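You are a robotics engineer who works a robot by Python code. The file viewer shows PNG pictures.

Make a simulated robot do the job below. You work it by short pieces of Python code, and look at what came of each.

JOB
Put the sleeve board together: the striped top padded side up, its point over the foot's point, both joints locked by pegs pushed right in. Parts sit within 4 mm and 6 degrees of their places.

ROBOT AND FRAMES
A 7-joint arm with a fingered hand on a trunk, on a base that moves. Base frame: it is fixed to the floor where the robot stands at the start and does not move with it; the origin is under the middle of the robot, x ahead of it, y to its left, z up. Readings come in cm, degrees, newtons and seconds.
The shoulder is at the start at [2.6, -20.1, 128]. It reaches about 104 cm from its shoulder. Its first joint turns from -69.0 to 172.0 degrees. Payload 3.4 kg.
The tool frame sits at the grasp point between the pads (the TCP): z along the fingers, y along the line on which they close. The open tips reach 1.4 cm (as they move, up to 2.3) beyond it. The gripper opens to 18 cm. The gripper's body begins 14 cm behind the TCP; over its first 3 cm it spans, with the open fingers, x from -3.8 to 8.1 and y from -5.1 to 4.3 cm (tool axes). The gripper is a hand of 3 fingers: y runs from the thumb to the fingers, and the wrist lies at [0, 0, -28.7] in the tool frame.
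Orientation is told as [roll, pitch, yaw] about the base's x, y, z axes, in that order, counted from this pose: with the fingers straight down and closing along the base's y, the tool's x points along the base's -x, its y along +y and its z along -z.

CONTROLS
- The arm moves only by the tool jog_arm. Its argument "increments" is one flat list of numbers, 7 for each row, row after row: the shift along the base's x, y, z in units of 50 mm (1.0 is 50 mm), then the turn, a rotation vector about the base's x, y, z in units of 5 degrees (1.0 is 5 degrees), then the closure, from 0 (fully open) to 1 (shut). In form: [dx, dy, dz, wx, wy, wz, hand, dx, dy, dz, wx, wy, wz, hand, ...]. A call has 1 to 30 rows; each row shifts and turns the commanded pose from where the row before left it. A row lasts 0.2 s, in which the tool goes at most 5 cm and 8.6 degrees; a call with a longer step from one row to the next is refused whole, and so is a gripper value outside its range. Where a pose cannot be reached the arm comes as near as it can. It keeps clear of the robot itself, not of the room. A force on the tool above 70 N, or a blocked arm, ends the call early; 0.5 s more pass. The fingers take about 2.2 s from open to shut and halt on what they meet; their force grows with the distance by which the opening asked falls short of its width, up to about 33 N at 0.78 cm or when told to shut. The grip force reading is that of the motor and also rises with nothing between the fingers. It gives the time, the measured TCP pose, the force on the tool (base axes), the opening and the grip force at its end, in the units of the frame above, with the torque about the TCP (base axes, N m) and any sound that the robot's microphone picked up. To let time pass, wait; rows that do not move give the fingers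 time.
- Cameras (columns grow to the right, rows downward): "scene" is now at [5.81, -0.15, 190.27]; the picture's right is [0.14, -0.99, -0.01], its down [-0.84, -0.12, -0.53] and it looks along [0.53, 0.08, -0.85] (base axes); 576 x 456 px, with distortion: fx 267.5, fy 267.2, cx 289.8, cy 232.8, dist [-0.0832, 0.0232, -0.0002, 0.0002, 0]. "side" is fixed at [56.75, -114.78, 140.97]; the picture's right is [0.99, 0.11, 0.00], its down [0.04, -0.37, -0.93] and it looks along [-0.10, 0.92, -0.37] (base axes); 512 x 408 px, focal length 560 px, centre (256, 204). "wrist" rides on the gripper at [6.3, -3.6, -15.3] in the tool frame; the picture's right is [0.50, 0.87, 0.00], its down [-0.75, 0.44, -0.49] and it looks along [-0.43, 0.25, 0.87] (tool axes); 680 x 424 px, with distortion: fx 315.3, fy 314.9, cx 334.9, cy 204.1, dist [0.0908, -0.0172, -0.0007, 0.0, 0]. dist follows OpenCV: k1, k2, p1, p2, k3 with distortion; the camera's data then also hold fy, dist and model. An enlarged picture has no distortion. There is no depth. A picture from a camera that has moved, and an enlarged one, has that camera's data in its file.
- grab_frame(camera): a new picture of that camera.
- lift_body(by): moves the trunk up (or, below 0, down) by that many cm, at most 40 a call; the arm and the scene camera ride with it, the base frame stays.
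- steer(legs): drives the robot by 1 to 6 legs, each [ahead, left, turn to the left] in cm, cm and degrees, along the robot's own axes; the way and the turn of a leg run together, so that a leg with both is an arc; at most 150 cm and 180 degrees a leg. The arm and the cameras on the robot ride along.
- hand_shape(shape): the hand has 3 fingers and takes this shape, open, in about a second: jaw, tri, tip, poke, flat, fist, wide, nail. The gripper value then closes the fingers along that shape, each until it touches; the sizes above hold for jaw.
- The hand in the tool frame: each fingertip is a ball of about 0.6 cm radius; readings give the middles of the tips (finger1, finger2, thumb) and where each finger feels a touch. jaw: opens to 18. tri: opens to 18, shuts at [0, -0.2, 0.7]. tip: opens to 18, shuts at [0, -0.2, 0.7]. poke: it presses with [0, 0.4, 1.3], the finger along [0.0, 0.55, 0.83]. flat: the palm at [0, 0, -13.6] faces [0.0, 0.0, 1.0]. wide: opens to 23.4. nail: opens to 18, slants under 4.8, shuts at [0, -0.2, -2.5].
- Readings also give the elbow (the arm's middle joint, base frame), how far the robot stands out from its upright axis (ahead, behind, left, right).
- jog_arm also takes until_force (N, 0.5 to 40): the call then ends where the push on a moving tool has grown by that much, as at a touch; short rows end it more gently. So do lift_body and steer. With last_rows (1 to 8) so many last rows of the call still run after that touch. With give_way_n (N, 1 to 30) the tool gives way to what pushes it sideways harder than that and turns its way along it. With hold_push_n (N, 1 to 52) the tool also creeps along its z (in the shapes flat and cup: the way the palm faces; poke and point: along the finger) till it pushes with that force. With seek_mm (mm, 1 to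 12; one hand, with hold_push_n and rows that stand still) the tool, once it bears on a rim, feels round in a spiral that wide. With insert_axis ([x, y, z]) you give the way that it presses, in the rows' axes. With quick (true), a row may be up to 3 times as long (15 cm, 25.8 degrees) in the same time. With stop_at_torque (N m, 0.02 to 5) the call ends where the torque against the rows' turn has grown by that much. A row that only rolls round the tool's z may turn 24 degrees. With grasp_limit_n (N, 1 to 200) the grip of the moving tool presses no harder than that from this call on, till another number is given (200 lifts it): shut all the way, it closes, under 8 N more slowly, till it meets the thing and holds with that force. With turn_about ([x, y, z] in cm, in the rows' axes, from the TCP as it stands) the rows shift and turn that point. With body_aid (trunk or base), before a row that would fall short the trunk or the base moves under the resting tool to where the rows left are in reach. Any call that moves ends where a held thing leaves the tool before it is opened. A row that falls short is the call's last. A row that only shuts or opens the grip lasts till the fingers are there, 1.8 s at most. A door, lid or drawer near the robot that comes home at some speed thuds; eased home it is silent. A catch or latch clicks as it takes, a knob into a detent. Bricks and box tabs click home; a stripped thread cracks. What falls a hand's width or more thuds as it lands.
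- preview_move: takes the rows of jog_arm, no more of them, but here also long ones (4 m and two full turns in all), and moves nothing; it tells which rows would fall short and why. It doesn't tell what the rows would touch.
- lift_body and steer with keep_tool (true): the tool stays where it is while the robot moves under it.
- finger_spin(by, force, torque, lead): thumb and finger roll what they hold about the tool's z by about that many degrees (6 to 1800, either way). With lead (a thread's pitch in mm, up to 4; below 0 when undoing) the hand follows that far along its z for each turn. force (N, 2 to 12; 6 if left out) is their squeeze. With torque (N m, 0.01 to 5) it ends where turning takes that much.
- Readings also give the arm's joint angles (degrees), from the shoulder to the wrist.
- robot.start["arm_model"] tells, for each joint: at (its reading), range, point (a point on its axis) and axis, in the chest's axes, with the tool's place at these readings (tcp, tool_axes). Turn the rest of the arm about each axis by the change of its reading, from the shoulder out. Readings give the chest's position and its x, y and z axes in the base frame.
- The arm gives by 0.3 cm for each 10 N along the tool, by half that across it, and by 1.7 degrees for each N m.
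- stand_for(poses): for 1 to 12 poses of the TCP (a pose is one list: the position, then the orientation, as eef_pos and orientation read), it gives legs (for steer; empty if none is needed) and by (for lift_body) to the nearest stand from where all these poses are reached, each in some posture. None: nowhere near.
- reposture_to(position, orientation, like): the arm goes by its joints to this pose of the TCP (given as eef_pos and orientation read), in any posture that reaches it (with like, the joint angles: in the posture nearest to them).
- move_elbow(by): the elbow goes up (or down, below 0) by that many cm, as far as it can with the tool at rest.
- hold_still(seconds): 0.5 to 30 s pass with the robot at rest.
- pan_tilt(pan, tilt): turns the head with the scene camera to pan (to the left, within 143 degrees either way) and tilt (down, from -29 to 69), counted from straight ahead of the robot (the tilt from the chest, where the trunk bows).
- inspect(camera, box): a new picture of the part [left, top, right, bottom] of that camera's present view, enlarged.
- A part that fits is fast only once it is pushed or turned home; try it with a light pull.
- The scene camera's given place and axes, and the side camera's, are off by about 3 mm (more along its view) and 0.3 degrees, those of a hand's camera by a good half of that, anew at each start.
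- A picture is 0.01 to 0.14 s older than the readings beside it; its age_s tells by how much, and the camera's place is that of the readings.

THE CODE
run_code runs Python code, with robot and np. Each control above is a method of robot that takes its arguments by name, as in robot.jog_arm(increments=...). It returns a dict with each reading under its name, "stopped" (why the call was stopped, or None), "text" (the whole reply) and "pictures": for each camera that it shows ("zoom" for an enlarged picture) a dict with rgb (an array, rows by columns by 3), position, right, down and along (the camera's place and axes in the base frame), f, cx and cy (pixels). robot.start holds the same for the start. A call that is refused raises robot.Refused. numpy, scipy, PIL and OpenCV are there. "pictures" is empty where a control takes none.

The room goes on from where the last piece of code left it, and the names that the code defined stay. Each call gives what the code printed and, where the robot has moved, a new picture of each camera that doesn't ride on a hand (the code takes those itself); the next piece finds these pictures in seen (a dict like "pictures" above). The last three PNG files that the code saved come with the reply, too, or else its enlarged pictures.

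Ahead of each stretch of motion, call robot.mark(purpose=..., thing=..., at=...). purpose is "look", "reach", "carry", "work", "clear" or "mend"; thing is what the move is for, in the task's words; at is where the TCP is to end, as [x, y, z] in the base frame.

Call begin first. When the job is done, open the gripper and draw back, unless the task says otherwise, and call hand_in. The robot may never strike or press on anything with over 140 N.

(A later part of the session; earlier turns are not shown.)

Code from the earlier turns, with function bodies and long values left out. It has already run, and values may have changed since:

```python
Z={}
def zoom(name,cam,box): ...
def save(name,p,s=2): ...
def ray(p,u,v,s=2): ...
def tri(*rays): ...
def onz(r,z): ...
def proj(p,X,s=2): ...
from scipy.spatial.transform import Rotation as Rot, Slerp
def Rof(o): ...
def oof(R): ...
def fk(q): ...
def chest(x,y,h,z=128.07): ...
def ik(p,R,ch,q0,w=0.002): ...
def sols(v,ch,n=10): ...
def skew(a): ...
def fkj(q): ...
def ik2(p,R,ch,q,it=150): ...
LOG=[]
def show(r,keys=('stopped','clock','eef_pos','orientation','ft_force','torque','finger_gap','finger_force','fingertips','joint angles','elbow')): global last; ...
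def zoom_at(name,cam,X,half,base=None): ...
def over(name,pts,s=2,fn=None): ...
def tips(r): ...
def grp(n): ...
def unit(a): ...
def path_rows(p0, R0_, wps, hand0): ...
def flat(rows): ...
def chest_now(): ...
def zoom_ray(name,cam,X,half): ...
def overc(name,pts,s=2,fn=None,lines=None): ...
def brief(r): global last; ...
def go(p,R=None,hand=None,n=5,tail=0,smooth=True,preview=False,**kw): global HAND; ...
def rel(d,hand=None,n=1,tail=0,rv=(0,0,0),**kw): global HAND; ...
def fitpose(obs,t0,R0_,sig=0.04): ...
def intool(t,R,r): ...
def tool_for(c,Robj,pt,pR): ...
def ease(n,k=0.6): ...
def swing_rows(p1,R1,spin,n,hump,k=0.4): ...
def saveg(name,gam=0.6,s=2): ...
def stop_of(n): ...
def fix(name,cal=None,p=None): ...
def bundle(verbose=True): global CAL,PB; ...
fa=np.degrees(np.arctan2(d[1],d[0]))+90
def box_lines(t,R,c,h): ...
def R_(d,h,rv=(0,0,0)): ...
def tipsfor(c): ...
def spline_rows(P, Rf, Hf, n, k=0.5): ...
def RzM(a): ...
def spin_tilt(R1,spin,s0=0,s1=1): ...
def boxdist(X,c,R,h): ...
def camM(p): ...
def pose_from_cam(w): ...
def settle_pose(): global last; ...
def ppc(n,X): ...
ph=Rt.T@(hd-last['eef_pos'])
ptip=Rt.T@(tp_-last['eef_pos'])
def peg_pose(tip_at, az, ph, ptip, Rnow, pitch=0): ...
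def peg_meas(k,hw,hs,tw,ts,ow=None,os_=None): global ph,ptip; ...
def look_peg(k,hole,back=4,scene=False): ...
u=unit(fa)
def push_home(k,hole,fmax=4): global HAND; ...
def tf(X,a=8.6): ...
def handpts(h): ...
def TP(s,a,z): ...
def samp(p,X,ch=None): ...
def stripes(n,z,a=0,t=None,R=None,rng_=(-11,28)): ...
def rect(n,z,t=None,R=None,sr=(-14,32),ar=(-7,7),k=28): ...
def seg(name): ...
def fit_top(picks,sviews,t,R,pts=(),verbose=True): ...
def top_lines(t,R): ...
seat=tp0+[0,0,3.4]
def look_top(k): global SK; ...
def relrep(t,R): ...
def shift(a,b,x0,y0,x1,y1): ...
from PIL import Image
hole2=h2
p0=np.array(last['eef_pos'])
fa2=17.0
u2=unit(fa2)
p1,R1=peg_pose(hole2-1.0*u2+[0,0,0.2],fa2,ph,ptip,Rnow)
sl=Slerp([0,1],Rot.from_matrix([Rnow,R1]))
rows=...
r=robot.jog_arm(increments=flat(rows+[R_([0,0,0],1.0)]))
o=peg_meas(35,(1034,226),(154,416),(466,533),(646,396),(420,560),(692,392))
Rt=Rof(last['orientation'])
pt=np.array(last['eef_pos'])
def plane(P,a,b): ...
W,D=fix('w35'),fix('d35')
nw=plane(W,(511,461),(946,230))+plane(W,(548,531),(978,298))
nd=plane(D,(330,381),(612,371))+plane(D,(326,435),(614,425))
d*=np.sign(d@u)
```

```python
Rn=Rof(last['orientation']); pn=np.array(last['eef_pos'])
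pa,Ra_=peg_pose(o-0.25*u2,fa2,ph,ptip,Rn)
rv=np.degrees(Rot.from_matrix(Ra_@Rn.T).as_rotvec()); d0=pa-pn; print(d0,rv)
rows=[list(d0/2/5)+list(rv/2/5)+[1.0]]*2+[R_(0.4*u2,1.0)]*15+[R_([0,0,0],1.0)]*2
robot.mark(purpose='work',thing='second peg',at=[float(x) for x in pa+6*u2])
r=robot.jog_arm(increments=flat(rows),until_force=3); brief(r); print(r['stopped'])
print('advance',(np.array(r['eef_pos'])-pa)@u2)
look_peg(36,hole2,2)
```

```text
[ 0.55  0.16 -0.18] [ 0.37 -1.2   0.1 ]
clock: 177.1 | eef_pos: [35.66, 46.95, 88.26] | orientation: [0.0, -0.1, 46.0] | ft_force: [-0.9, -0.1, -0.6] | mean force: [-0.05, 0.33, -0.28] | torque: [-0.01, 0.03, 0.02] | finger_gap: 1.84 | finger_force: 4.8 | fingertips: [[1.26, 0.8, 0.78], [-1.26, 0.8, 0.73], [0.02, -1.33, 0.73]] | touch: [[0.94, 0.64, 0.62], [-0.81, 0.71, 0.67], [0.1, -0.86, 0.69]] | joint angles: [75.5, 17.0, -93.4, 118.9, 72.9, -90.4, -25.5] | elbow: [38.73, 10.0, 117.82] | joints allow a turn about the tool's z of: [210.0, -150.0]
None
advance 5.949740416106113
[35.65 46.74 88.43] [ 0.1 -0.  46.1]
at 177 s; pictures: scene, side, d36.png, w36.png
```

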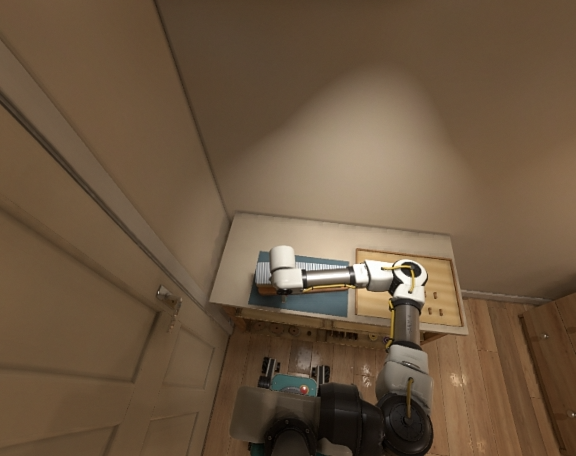

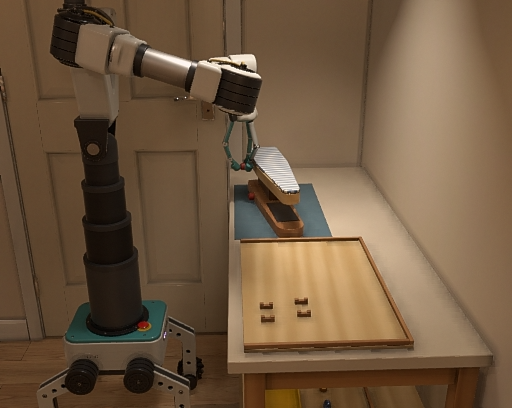

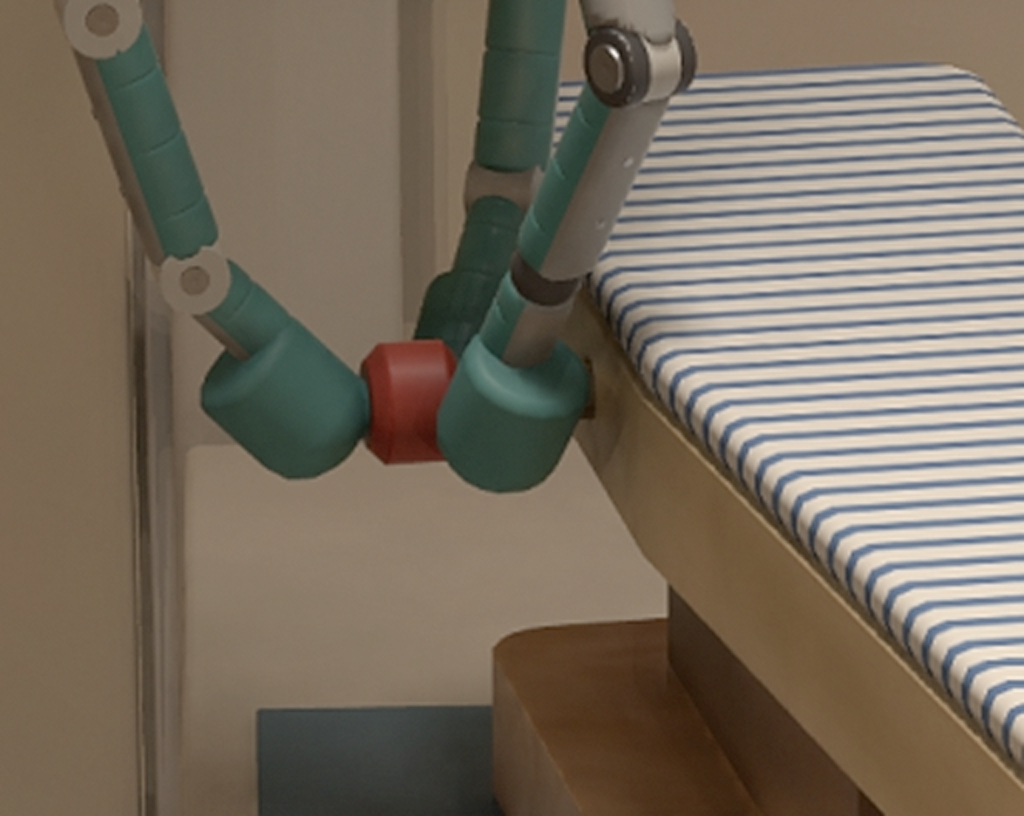

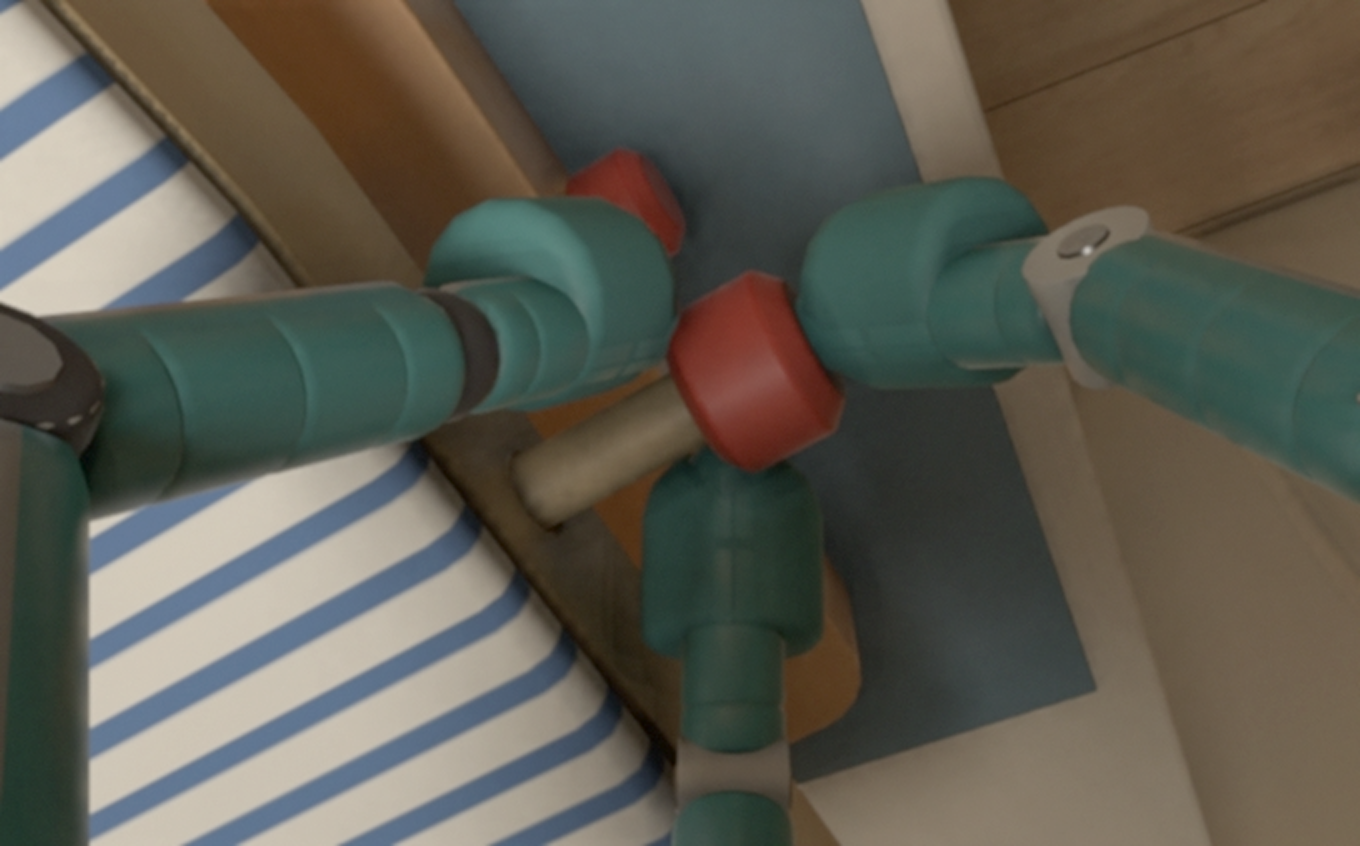

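```python
pn=np.array(last['eef_pos'])
robot.mark(purpose='reach',thing='head of the second peg',at=[float(x) for x in pn-3.3*u])
push_home(37,hole2)
```

```text
clock: 181.1 | eef_pos: [32.47, 46.03, 88.23] | orientation: [0.0, -0.2, 46.0] | ft_force: [-0.2, 0.2, -0.3] | mean force: [0.24, 0.07, 0.09] | torque: [0.01, 0.01, 0.0] | finger_gap: 0.0 | finger_force: 5.3 | fingertips: [[0.5, 0.45, 0.85], [-0.53, 0.21, 0.8], [-0.01, -0.39, 0.83]] | joint angles: [75.0, 17.8, -94.7, 124.2, 71.7, -90.9, -20.8] | elbow: [38.63, 10.09, 117.76] | joints allow a turn about the tool's z of: [200.0, -150.0]
[32.59 45.88 88.37] [ 0.1 -0.  46. ]
at 181 s; pictures: scene, side, d37.png, w37.png
```

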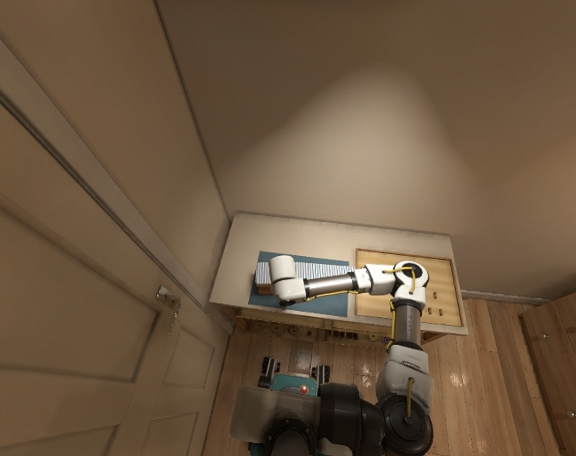

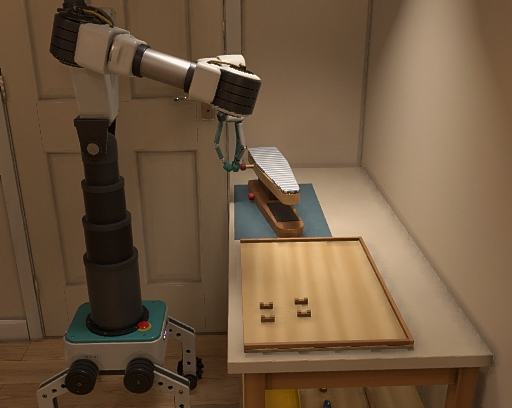

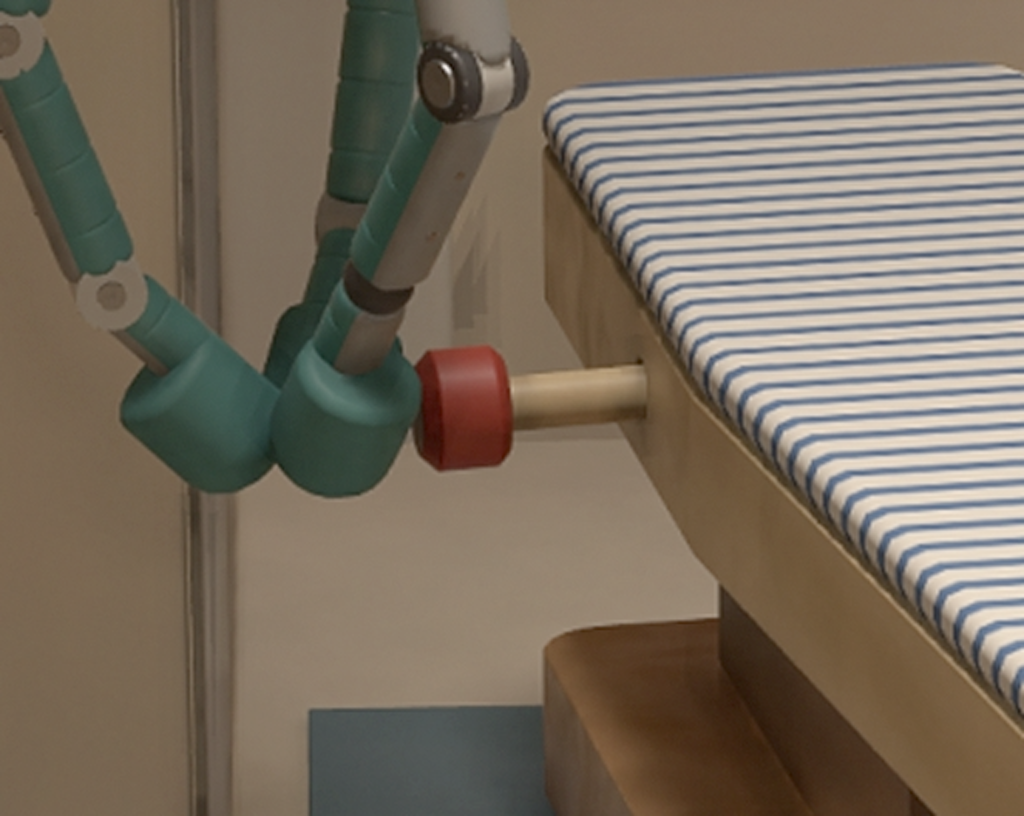

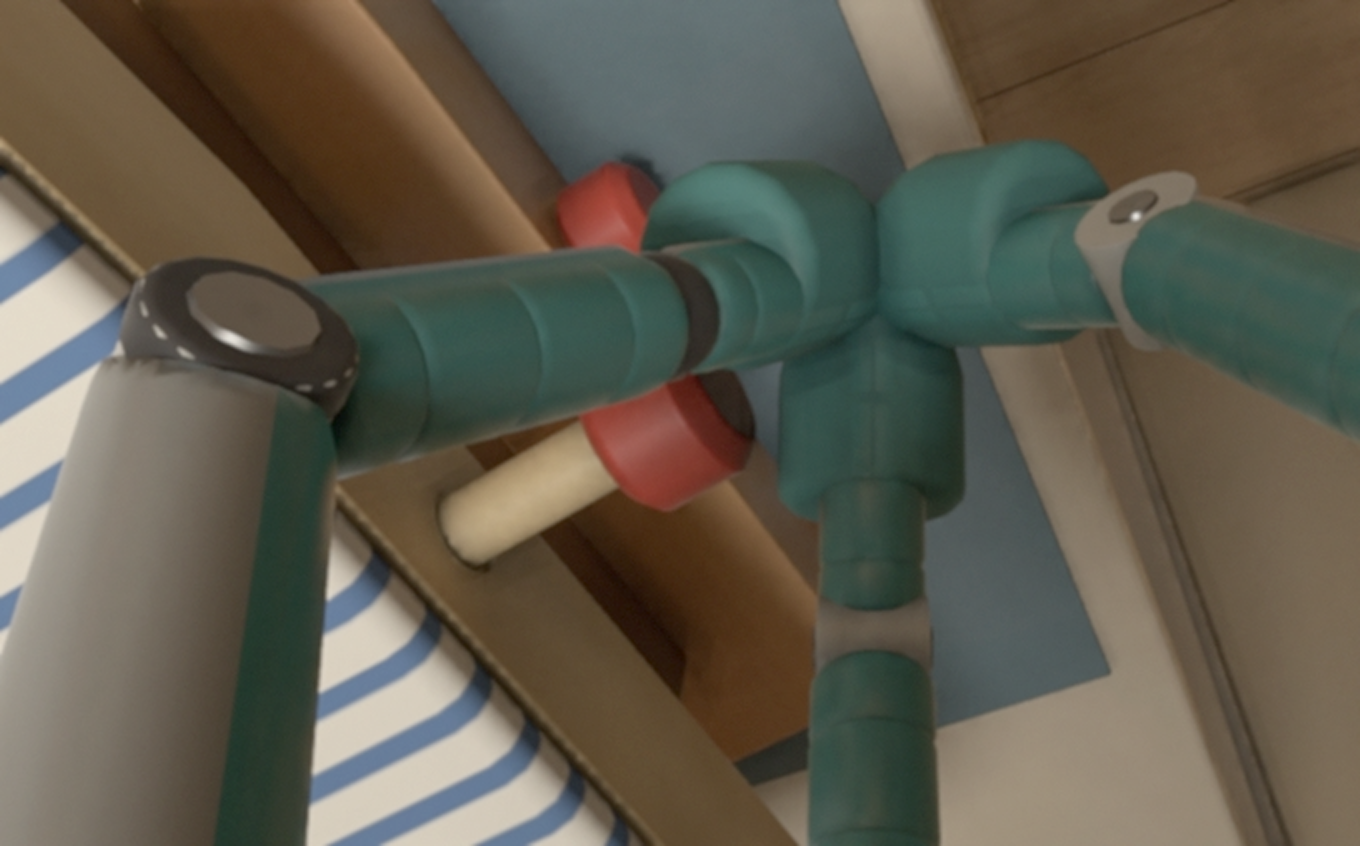

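```python
pn=np.array(last['eef_pos'])
robot.mark(purpose='work',thing='second peg',at=[float(x) for x in pn+3.75*u2+[0,0,-0.2]])
rows=[R_(0.4*u2+[0,0,-0.1],1.0)]*2+[R_(0.45*u2,1.0)]*5+[R_(0.25*u2,1.0)]+[R_(0.1*u2,1.0)]*6+[R_([0,0,0],1.0)]*3
r=robot.jog_arm(increments=flat(rows),until_force=3.5); brief(r); print(r['stopped'])
print('advance',(np.array(r['eef_pos'])-pn)@u2)
look_peg(38,hole2,2)
```

```text
clock: 184.7 | eef_pos: [36.08, 47.19, 88.05] | orientation: [0.0, -0.2, 46.0] | ft_force: [-2.8, -1.1, 0.0] | mean force: [-2.15, -0.03, 0.8] | torque: [-0.05, 0.03, 0.0] | finger_gap: 0.0 | finger_force: 5.3 | fingertips: [[0.5, 0.45, 0.85], [-0.38, 0.41, 0.76], [0.01, -0.37, 0.65]] | joint angles: [75.7, 16.8, -93.7, 117.6, 72.9, -89.8, -26.3] | elbow: [38.66, 10.56, 118.0] | joints allow a turn about the tool's z of: [210.0, -150.0]
None
advance 3.7250685876122387
[36.34 46.97 88.15] [ 0.  -0.1 46. ]
at 185 s; pictures: scene, side, d38.png, w38.png
```

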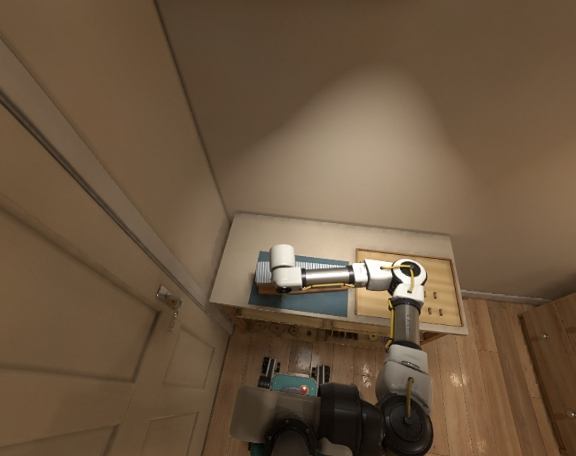

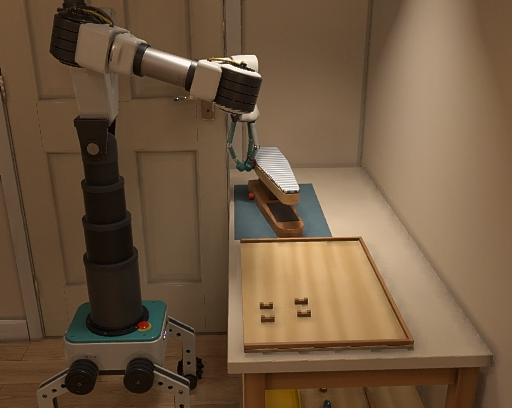

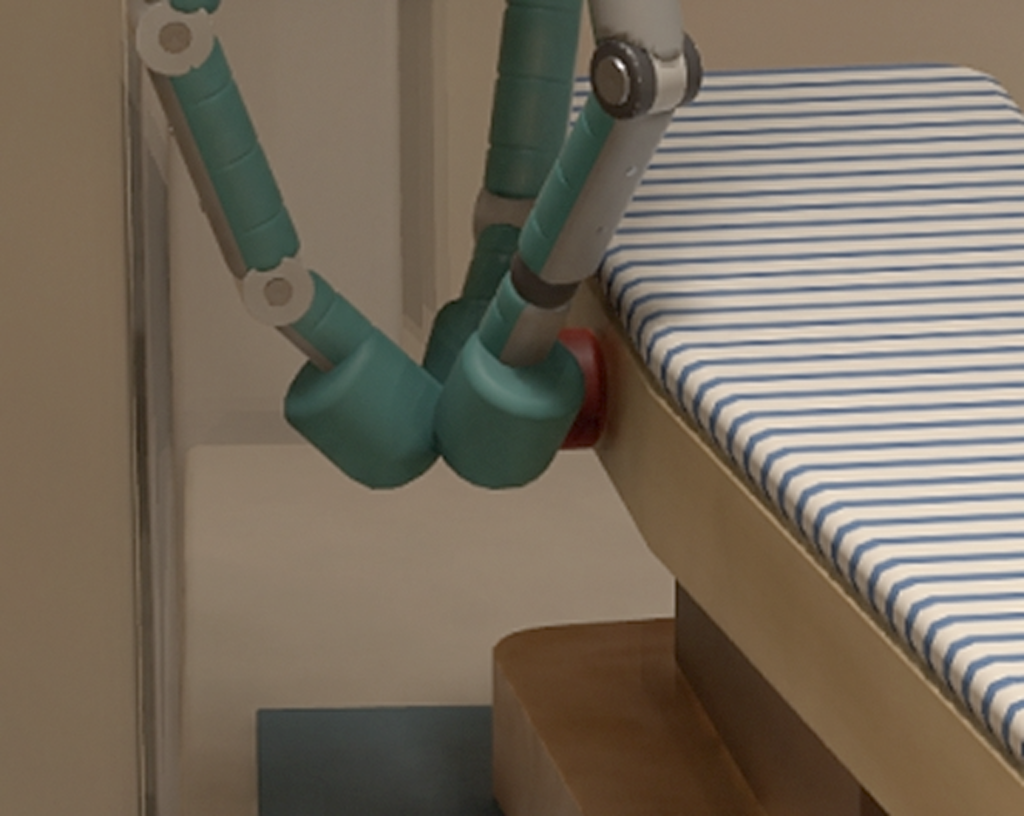

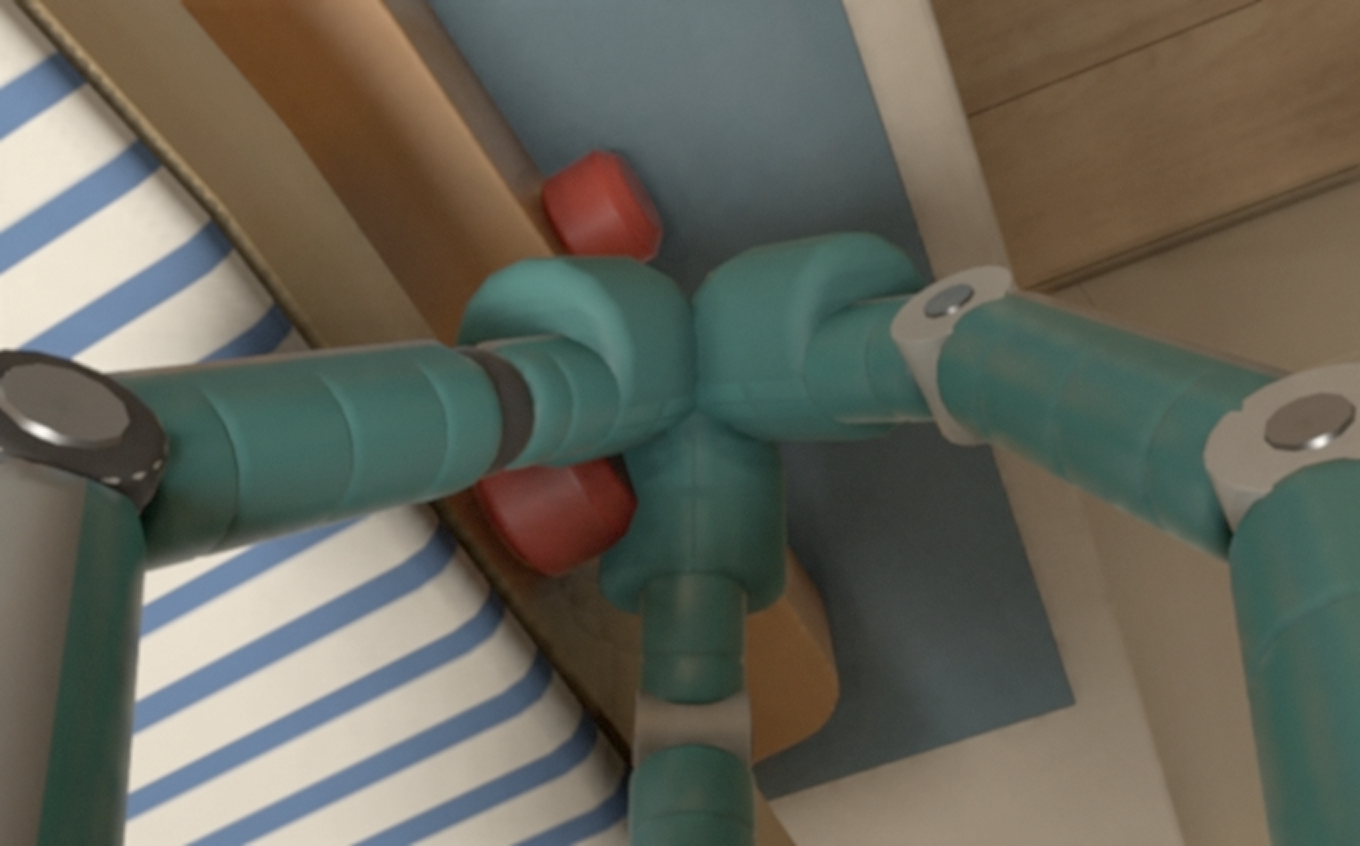

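```python
zoom_at('d39','side',np.array([49,27,83]),42); saveg('d39',0.7)
print([k for k in Z])
```

```text
['s_post', 's_mort', 'd_post', 's_peg', 'd_peg', 'd_foot', 's_top', 'd_top', 's_foot2', 'd_hand', 's_base', 'w0', 'w1', 'w1_post', 's1_post', 's1_mort', 't', 'w1_foot', 'w1_peg', 's1_foot2', 'w2', 'w2_post', 'w2_peg', 'w3', 'w3_post', 'd3', 's3_all', 'd3_all', 'w4', 'd4', 'w5', 'w6', 'd6', 'w6z', 'w7', 'd7', 's7', 'w7z', 'd7z', 's7z', 'w8', 'w8z', 'd8z', 's8z', 'd9z', 'w9z', 'd10', 's10', 'w11', 'w11z', 'd11', 's11', 'd11b', 's11b', 'd12', 'w12', 'd13', 'w13', 's13', 'd14', 'w14', 's14', 'd15', 'w15', 'd16', 'w16', 's16', 'd17', 'w17', 's17', 'd18', 'w18', 's18', 'd19', 'w19', 's19', 'd20', 'w20', 's20', 'd21', 'w21', 'd22', 'w22', 'd23', 'w23', 's23_top', 's23_top2', 'd23_top', 'w24', 'd24', 's24', 'w25', 'd25', 'w26', 'd26', 's26', 'w27', 'd27', 's27', 's27b', 'd27b', 'w27b', 'w28', 'd28', 's28', 'w29', 'd29', 's29', 's29b', 'd29b', 'da', 'db', 'w30', 's30', 'w31', 'd31', 's31', 'w32', 'd32', 'd33', 'w33', 's33', 'sfull', 's34', 'd34', 'd35', 'w35', 'd36', 'w36', 'd37', 'w37', 'd38', 'w38', 'd39']
at 185 s; pictures: d39.png
```

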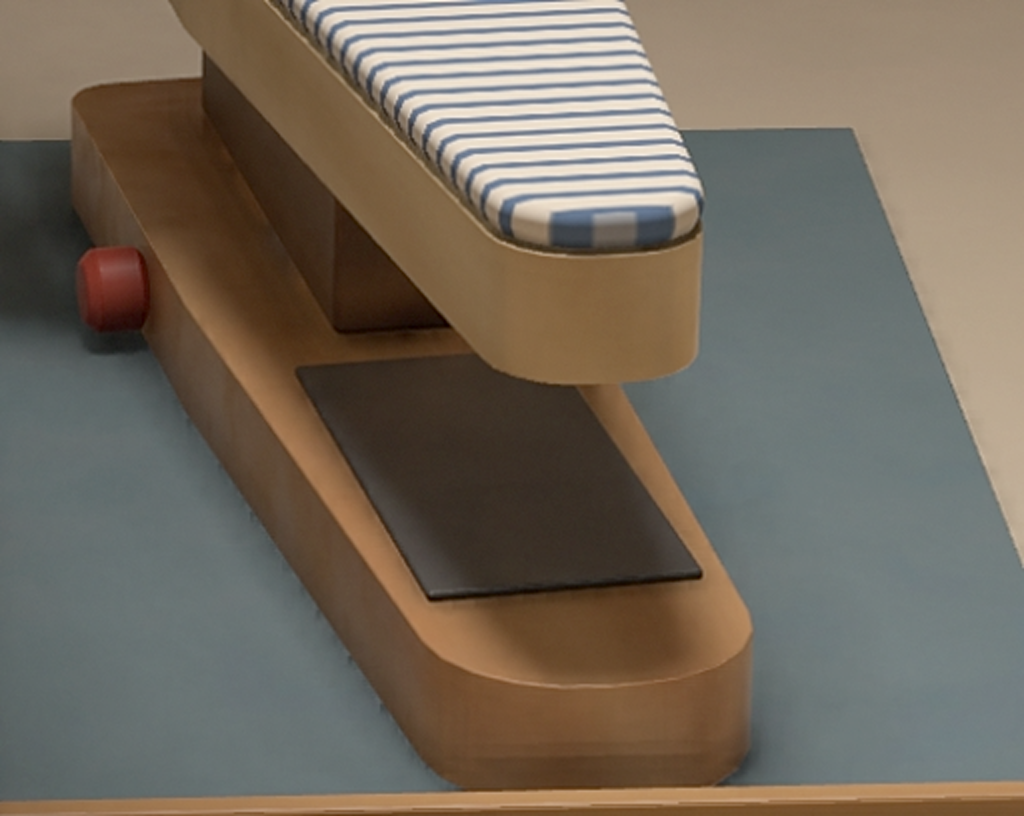

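```python
D=fix('d39')
def bp(P,a,b,z):
    o,d=ray(P,a,b); return o+d*(z-o[2])/d[2]
c0=np.array(seat); e1=unit(17.7-90); e2=unit(17.7)
def loc(X): return np.round([(X-c0)@e1,(X-c0)@e2,X[2]],2)
print('foot pad corners',loc(bp(D,297,368,78.9)),loc(bp(D,428,595,78.9)),loc(bp(D,702,572,78.9)))
print('foot near edge',[loc(bp(D,*p,78.77)) for p in [(98,150),(190,322),(300,475),(420,638)]])
print('foot nose',[loc(bp(D,*p,78.77)) for p in [(442,660),(500,680),(580,687),(660,680),(725,660),(752,635)]])
print('top near lower edge',[loc(bp(D,*p,86.05)) for p in [(190,35),(330,194),(487,365)]])
print('top nose',[loc(bp(D,*p,86.05)) for p in [(510,376),(575,385),(630,382),(675,373),(698,357)]])
print('post',loc(bp(D,335,331,78.77)),loc(bp(D,203,108,78.77)))
```

```text
foot pad corners [10.19 -3.04 78.9 ] [24.15 -3.15 78.9 ] [24.19  3.22 78.9 ]
foot near edge [array([-6.33, -4.75, 78.77]), array([ 6.34, -4.9 , 78.77]), array([16.46, -4.37, 78.77]), array([26.13, -3.81, 78.77])]
foot nose [array([27.38, -3.61, 78.77]), array([28.67, -2.62, 78.77]), array([29.39, -1.01, 78.77]), array([29.4 ,  0.8 , 78.77]), array([28.67,  2.48, 78.77]), array([27.5 ,  3.44, 78.77])]
top near lower edge [array([ 5.65, -4.74, 86.05]), array([17.24, -3.87, 86.05]), array([28.23, -2.91, 86.05])]
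top nose [array([28.94, -2.58, 86.05]), array([29.73, -1.35, 86.05]), array([29.81, -0.16, 86.05]), array([29.52,  0.92, 86.05]), array([28.73,  1.66, 86.05])]
post [ 7.68 -1.52 78.77] [-8.97 -1.35 78.77]
at 185 s; pictures: none, as the robot has not moved
```

```python
pn=np.array(last['eef_pos']); Rn=Rof(last['orientation'])
pe=pn-11*u+[0,0,12]
rows,path=spline_rows([pn-6*u,pn-10.5*u+[0,0,3],pe],lambda s:Rn,lambda s:np.clip(1-(s-0.12)/0.88,0,1),15,k=0.7)
for p,R,h in path:
    rr=0.65+11.75*(1-h); print('back %.1f up %.1f h %.2f front tips to head end %.1f'%((pn-p)@u,p[2]-pn[2],h,(pn-p)@u-(rr-0.65)*0.5))
pv=robot.preview_move(increments=flat(rows))['text']; print(pv)
if 'every row is in reach' in pv:
    robot.mark(purpose='clear',thing='sleeve board',at=[float(x) for x in pe])
    r=robot.jog_arm(increments=flat(rows+[R_([0,0,0],0.0)])); brief(r); HAND=0.0
    w=settle_pose()
    zoom_at('d40','side',np.array([45,36,83]),50); saveg('d40',0.7)
    zoom_at('d41','side',np.array([38,48,82.5]),28); saveg('d41',0.7)
    zoom_at('w40','wrist',np.array([39,48,83]),120,w); saveg('w40',0.7)
```

```text
max step 1.58 0.0
back 0.5 up 0.0 h 1.00 front tips to head end 0.5
back 1.3 up 0.1 h 1.00 front tips to head end 1.3
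back 2.3 up 0.2 h 0.99 front tips to head end 2.2
back 3.4 up 0.4 h 0.91 front tips to head end 2.9
back 4.7 up 0.8 h 0.82 front tips to head end 3.6
back 5.9 up 1.4 h 0.72 front tips to head end 4.2
back 7.0 up 2.1 h 0.62 front tips to head end 4.8
back 8.1 up 3.2 h 0.52 front tips to head end 5.2
back 9.0 up 4.4 h 0.42 front tips to head end 5.5
back 9.7 up 5.8 h 0.32 front tips to head end 5.7
back 10.2 up 7.2 h 0.23 front tips to head end 5.7
back 10.6 up 8.7 h 0.15 front tips to head end 5.6
back 10.8 up 10.1 h 0.08 front tips to head end 5.4
back 10.9 up 11.2 h 0.03 front tips to head end 5.3
back 11.0 up 12.0 h 0.00 front tips to head end 5.1
every row is in reach
fingertips at the last pose, as now bent (base frame): [[25.1, 43.8, 99.3], [25.7, 44.4, 99.3], [26.0, 43.6, 99.4]]
clock: 188.5 | eef_pos: [25.8, 43.82, 100.09] | orientation: [0.0, -0.2, 46.0] | ft_force: [-1.1, 0.1, -0.8] | torque: [0.01, 0.01, 0.0] | finger_gap: 13.37 | finger_force: 0.0 | fingertips: [[6.42, 3.71, 0.71], [-6.46, 3.66, 0.69], [0.04, -7.39, 0.78]] | joint angles: [83.0, 17.2, -82.7, 138.4, 88.3, -99.2, -7.2] | elbow: [39.83, 10.31, 123.35] | joints allow a turn about the tool's z of: [180.0, -160.0]
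at 189 s; pictures: scene, side, d40.png, d41.png, w40.png
```

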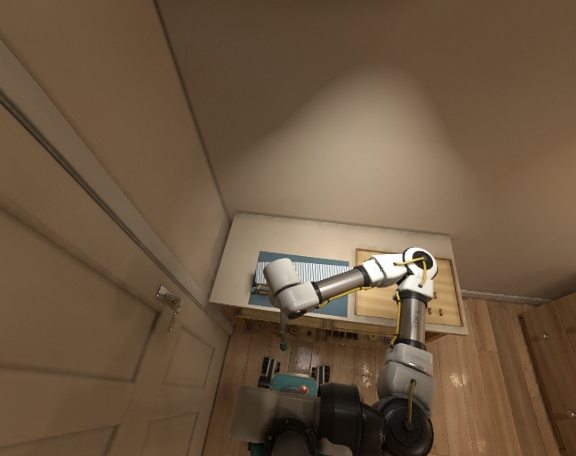

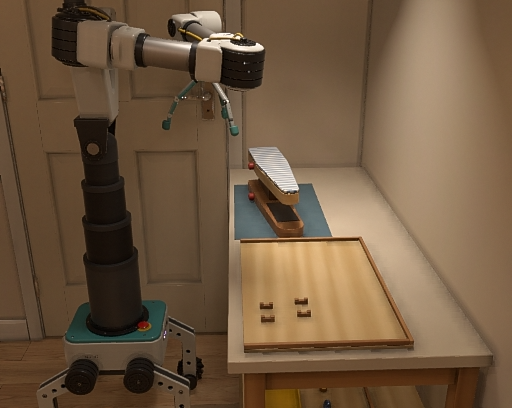

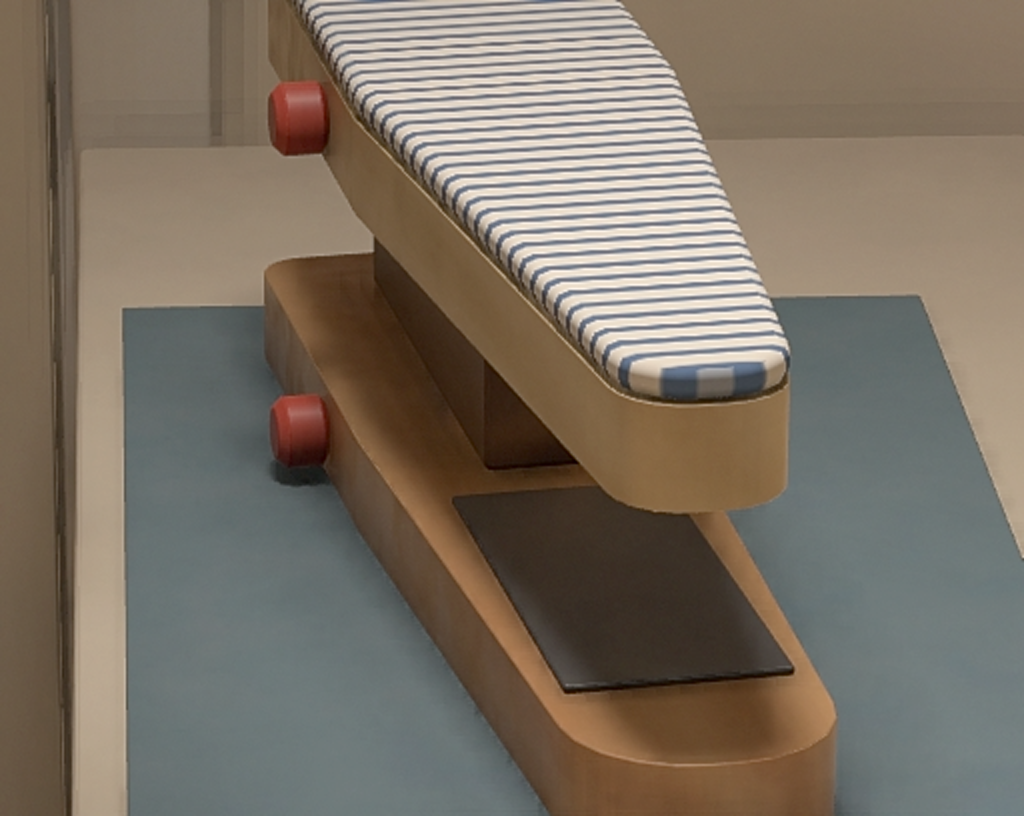

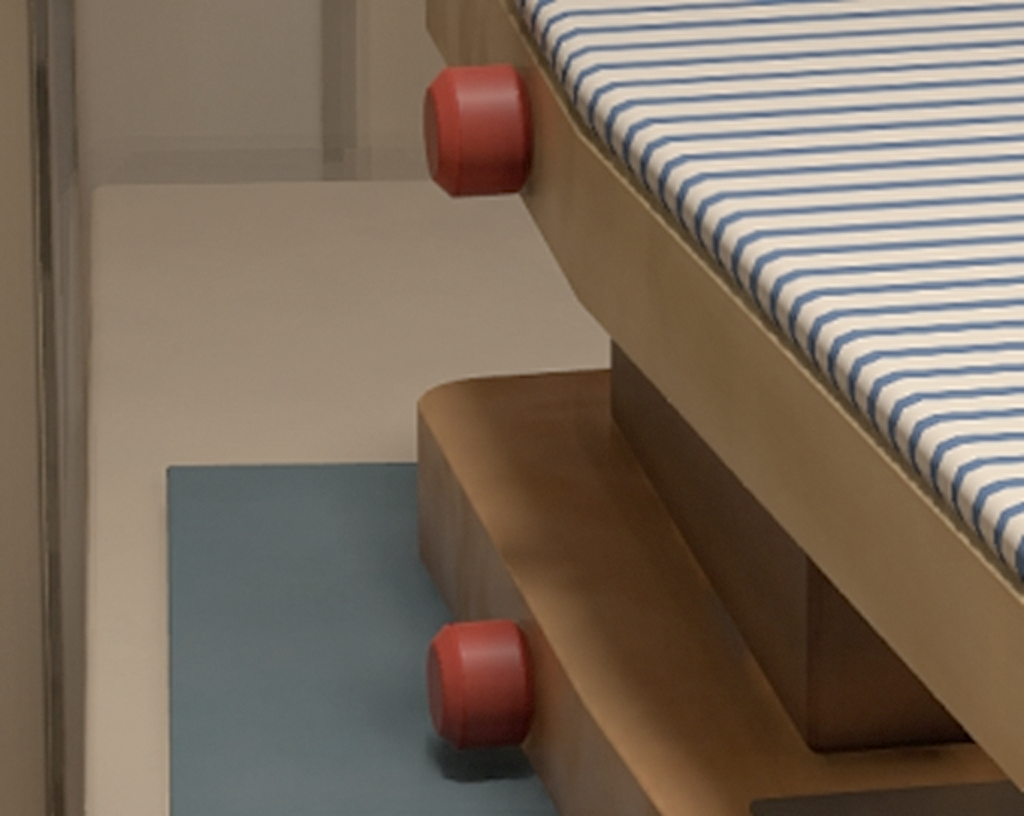

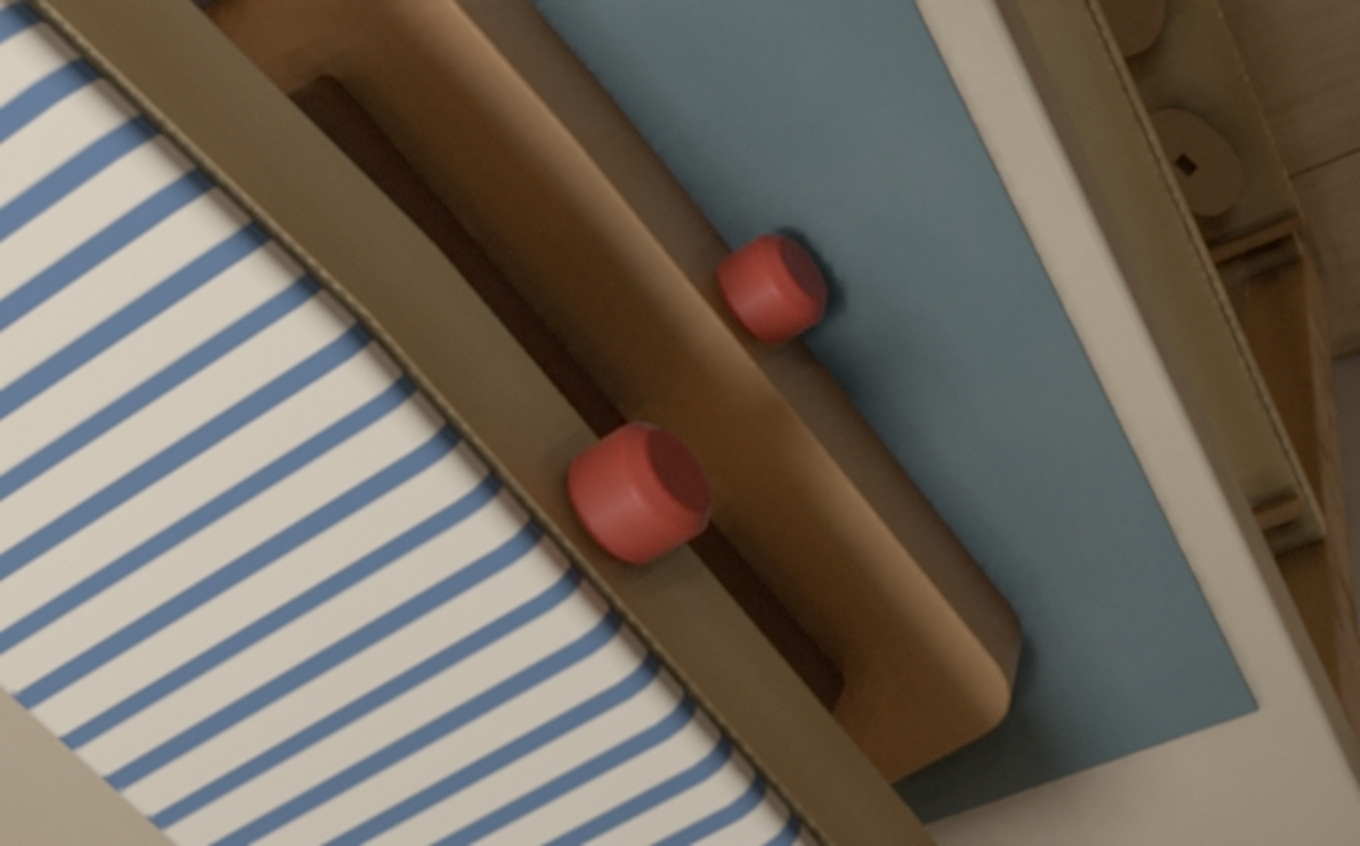

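```python
D=fix('d40'); D1=fix('d41'); W=fix('w40')
hu,e=tri(ray(D1,431,132),ray(W,678,467)); print('upper head end',loc(hu),e)
hl,e=tri(ray(D1,435,686),ray(W,801,270)); print('lower head end',loc(hl),e)
print('foot pad',loc(bp(D,453,497,78.9)),loc(bp(D,564,687,78.9)),loc(bp(D,793,669,78.9)))
print('top near lower edge',[loc(bp(D,*p,86.05)) for p in [(358,217),(484,362),(610,495)]])
print('top nose',[loc(bp(D,*p,86.05)) for p in [(630,506),(685,513),(730,510),(766,502),(787,488)]])
print('foot nose',[loc(bp(D,*p,78.77)) for p in [(555,722),(575,741),(625,758),(690,764),(760,758),(815,740),(835,718)]])
print('top lower edge (wrist)',[loc(bp(W,*p,86.05)) for p in [(435,243),(560,392),(760,622),(900,793)]])
print('foot upper edge (wrist)',[loc(bp(W,*p,78.77)) for p in [(590,165),(690,282),(850,482),(990,655)]])
print('upper peg side',proj(D1,hole2), 'heading/finger',last['finger_gap'])
r=robot.grab_frame(camera='wrist'); Image.fromarray(r['pictures']['wrist']['rgb']).resize((1360,848)).save('wfull.png')
```

```text
upper head end [-0.08 -6.4  87.31] [0.04, 0.04]
lower head end [-0.04 -6.4  77.3 ] [0.01, 0.01]
foot pad [10.18 -3.07 78.9 ] [24.09 -3.14 78.9 ] [24.2   3.17 78.9 ]
top near lower edge [array([ 5.6 , -4.91, 86.05]), array([18.1 , -4.01, 86.05]), array([28.23, -3.02, 86.05])]
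top nose [array([29.07, -2.7 , 86.05]), array([29.82, -1.45, 86.05]), array([29.86, -0.28, 86.05]), array([29.53,  0.76, 86.05]), array([28.71,  1.55, 86.05])]
foot nose [array([25.98, -3.84, 78.77]), array([27.27, -3.62, 78.77]), array([28.59, -2.6 , 78.77]), array([29.3 , -1.04, 78.77]), array([29.32,  0.84, 78.77]), array([28.52,  2.56, 78.77]), array([27.27,  3.46, 78.77])]
top lower edge (wrist) [array([ 5.04, -5.  , 86.05]), array([ 1.87, -4.93, 86.05]), array([-3.69, -4.92, 86.05]), array([-8.3 , -4.76, 86.05])]
foot upper edge (wrist) [array([ 4.28, -4.72, 78.77]), array([ 1.24, -4.82, 78.77]), array([-4.34, -4.79, 78.77]), array([-9.77, -4.8 , 78.77])]
upper peg side [[520.68 124.57]] heading/finger 13.37
at 189 s; pictures: wfull.png
```

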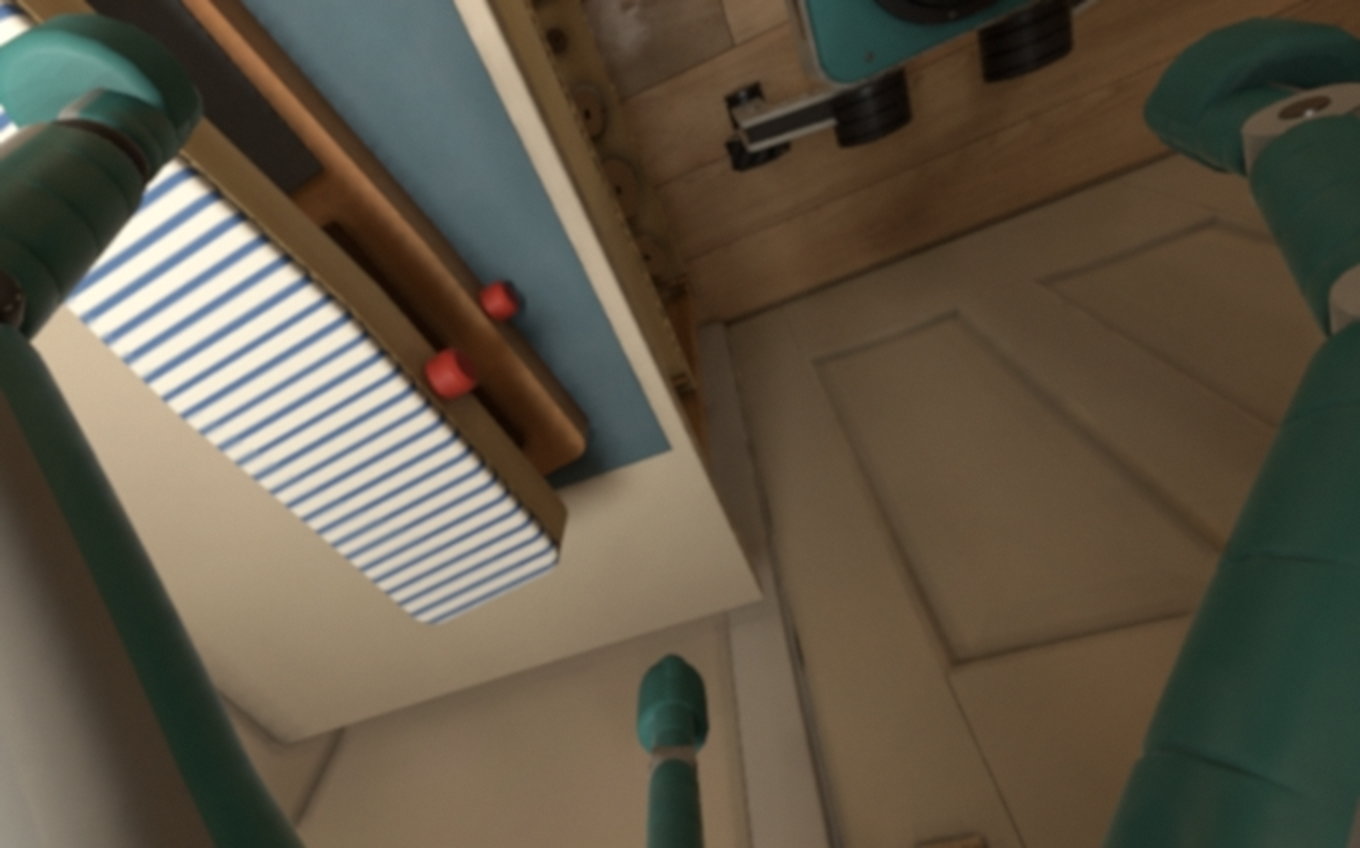

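Request:
hand_in()

```text
Handed in.
```

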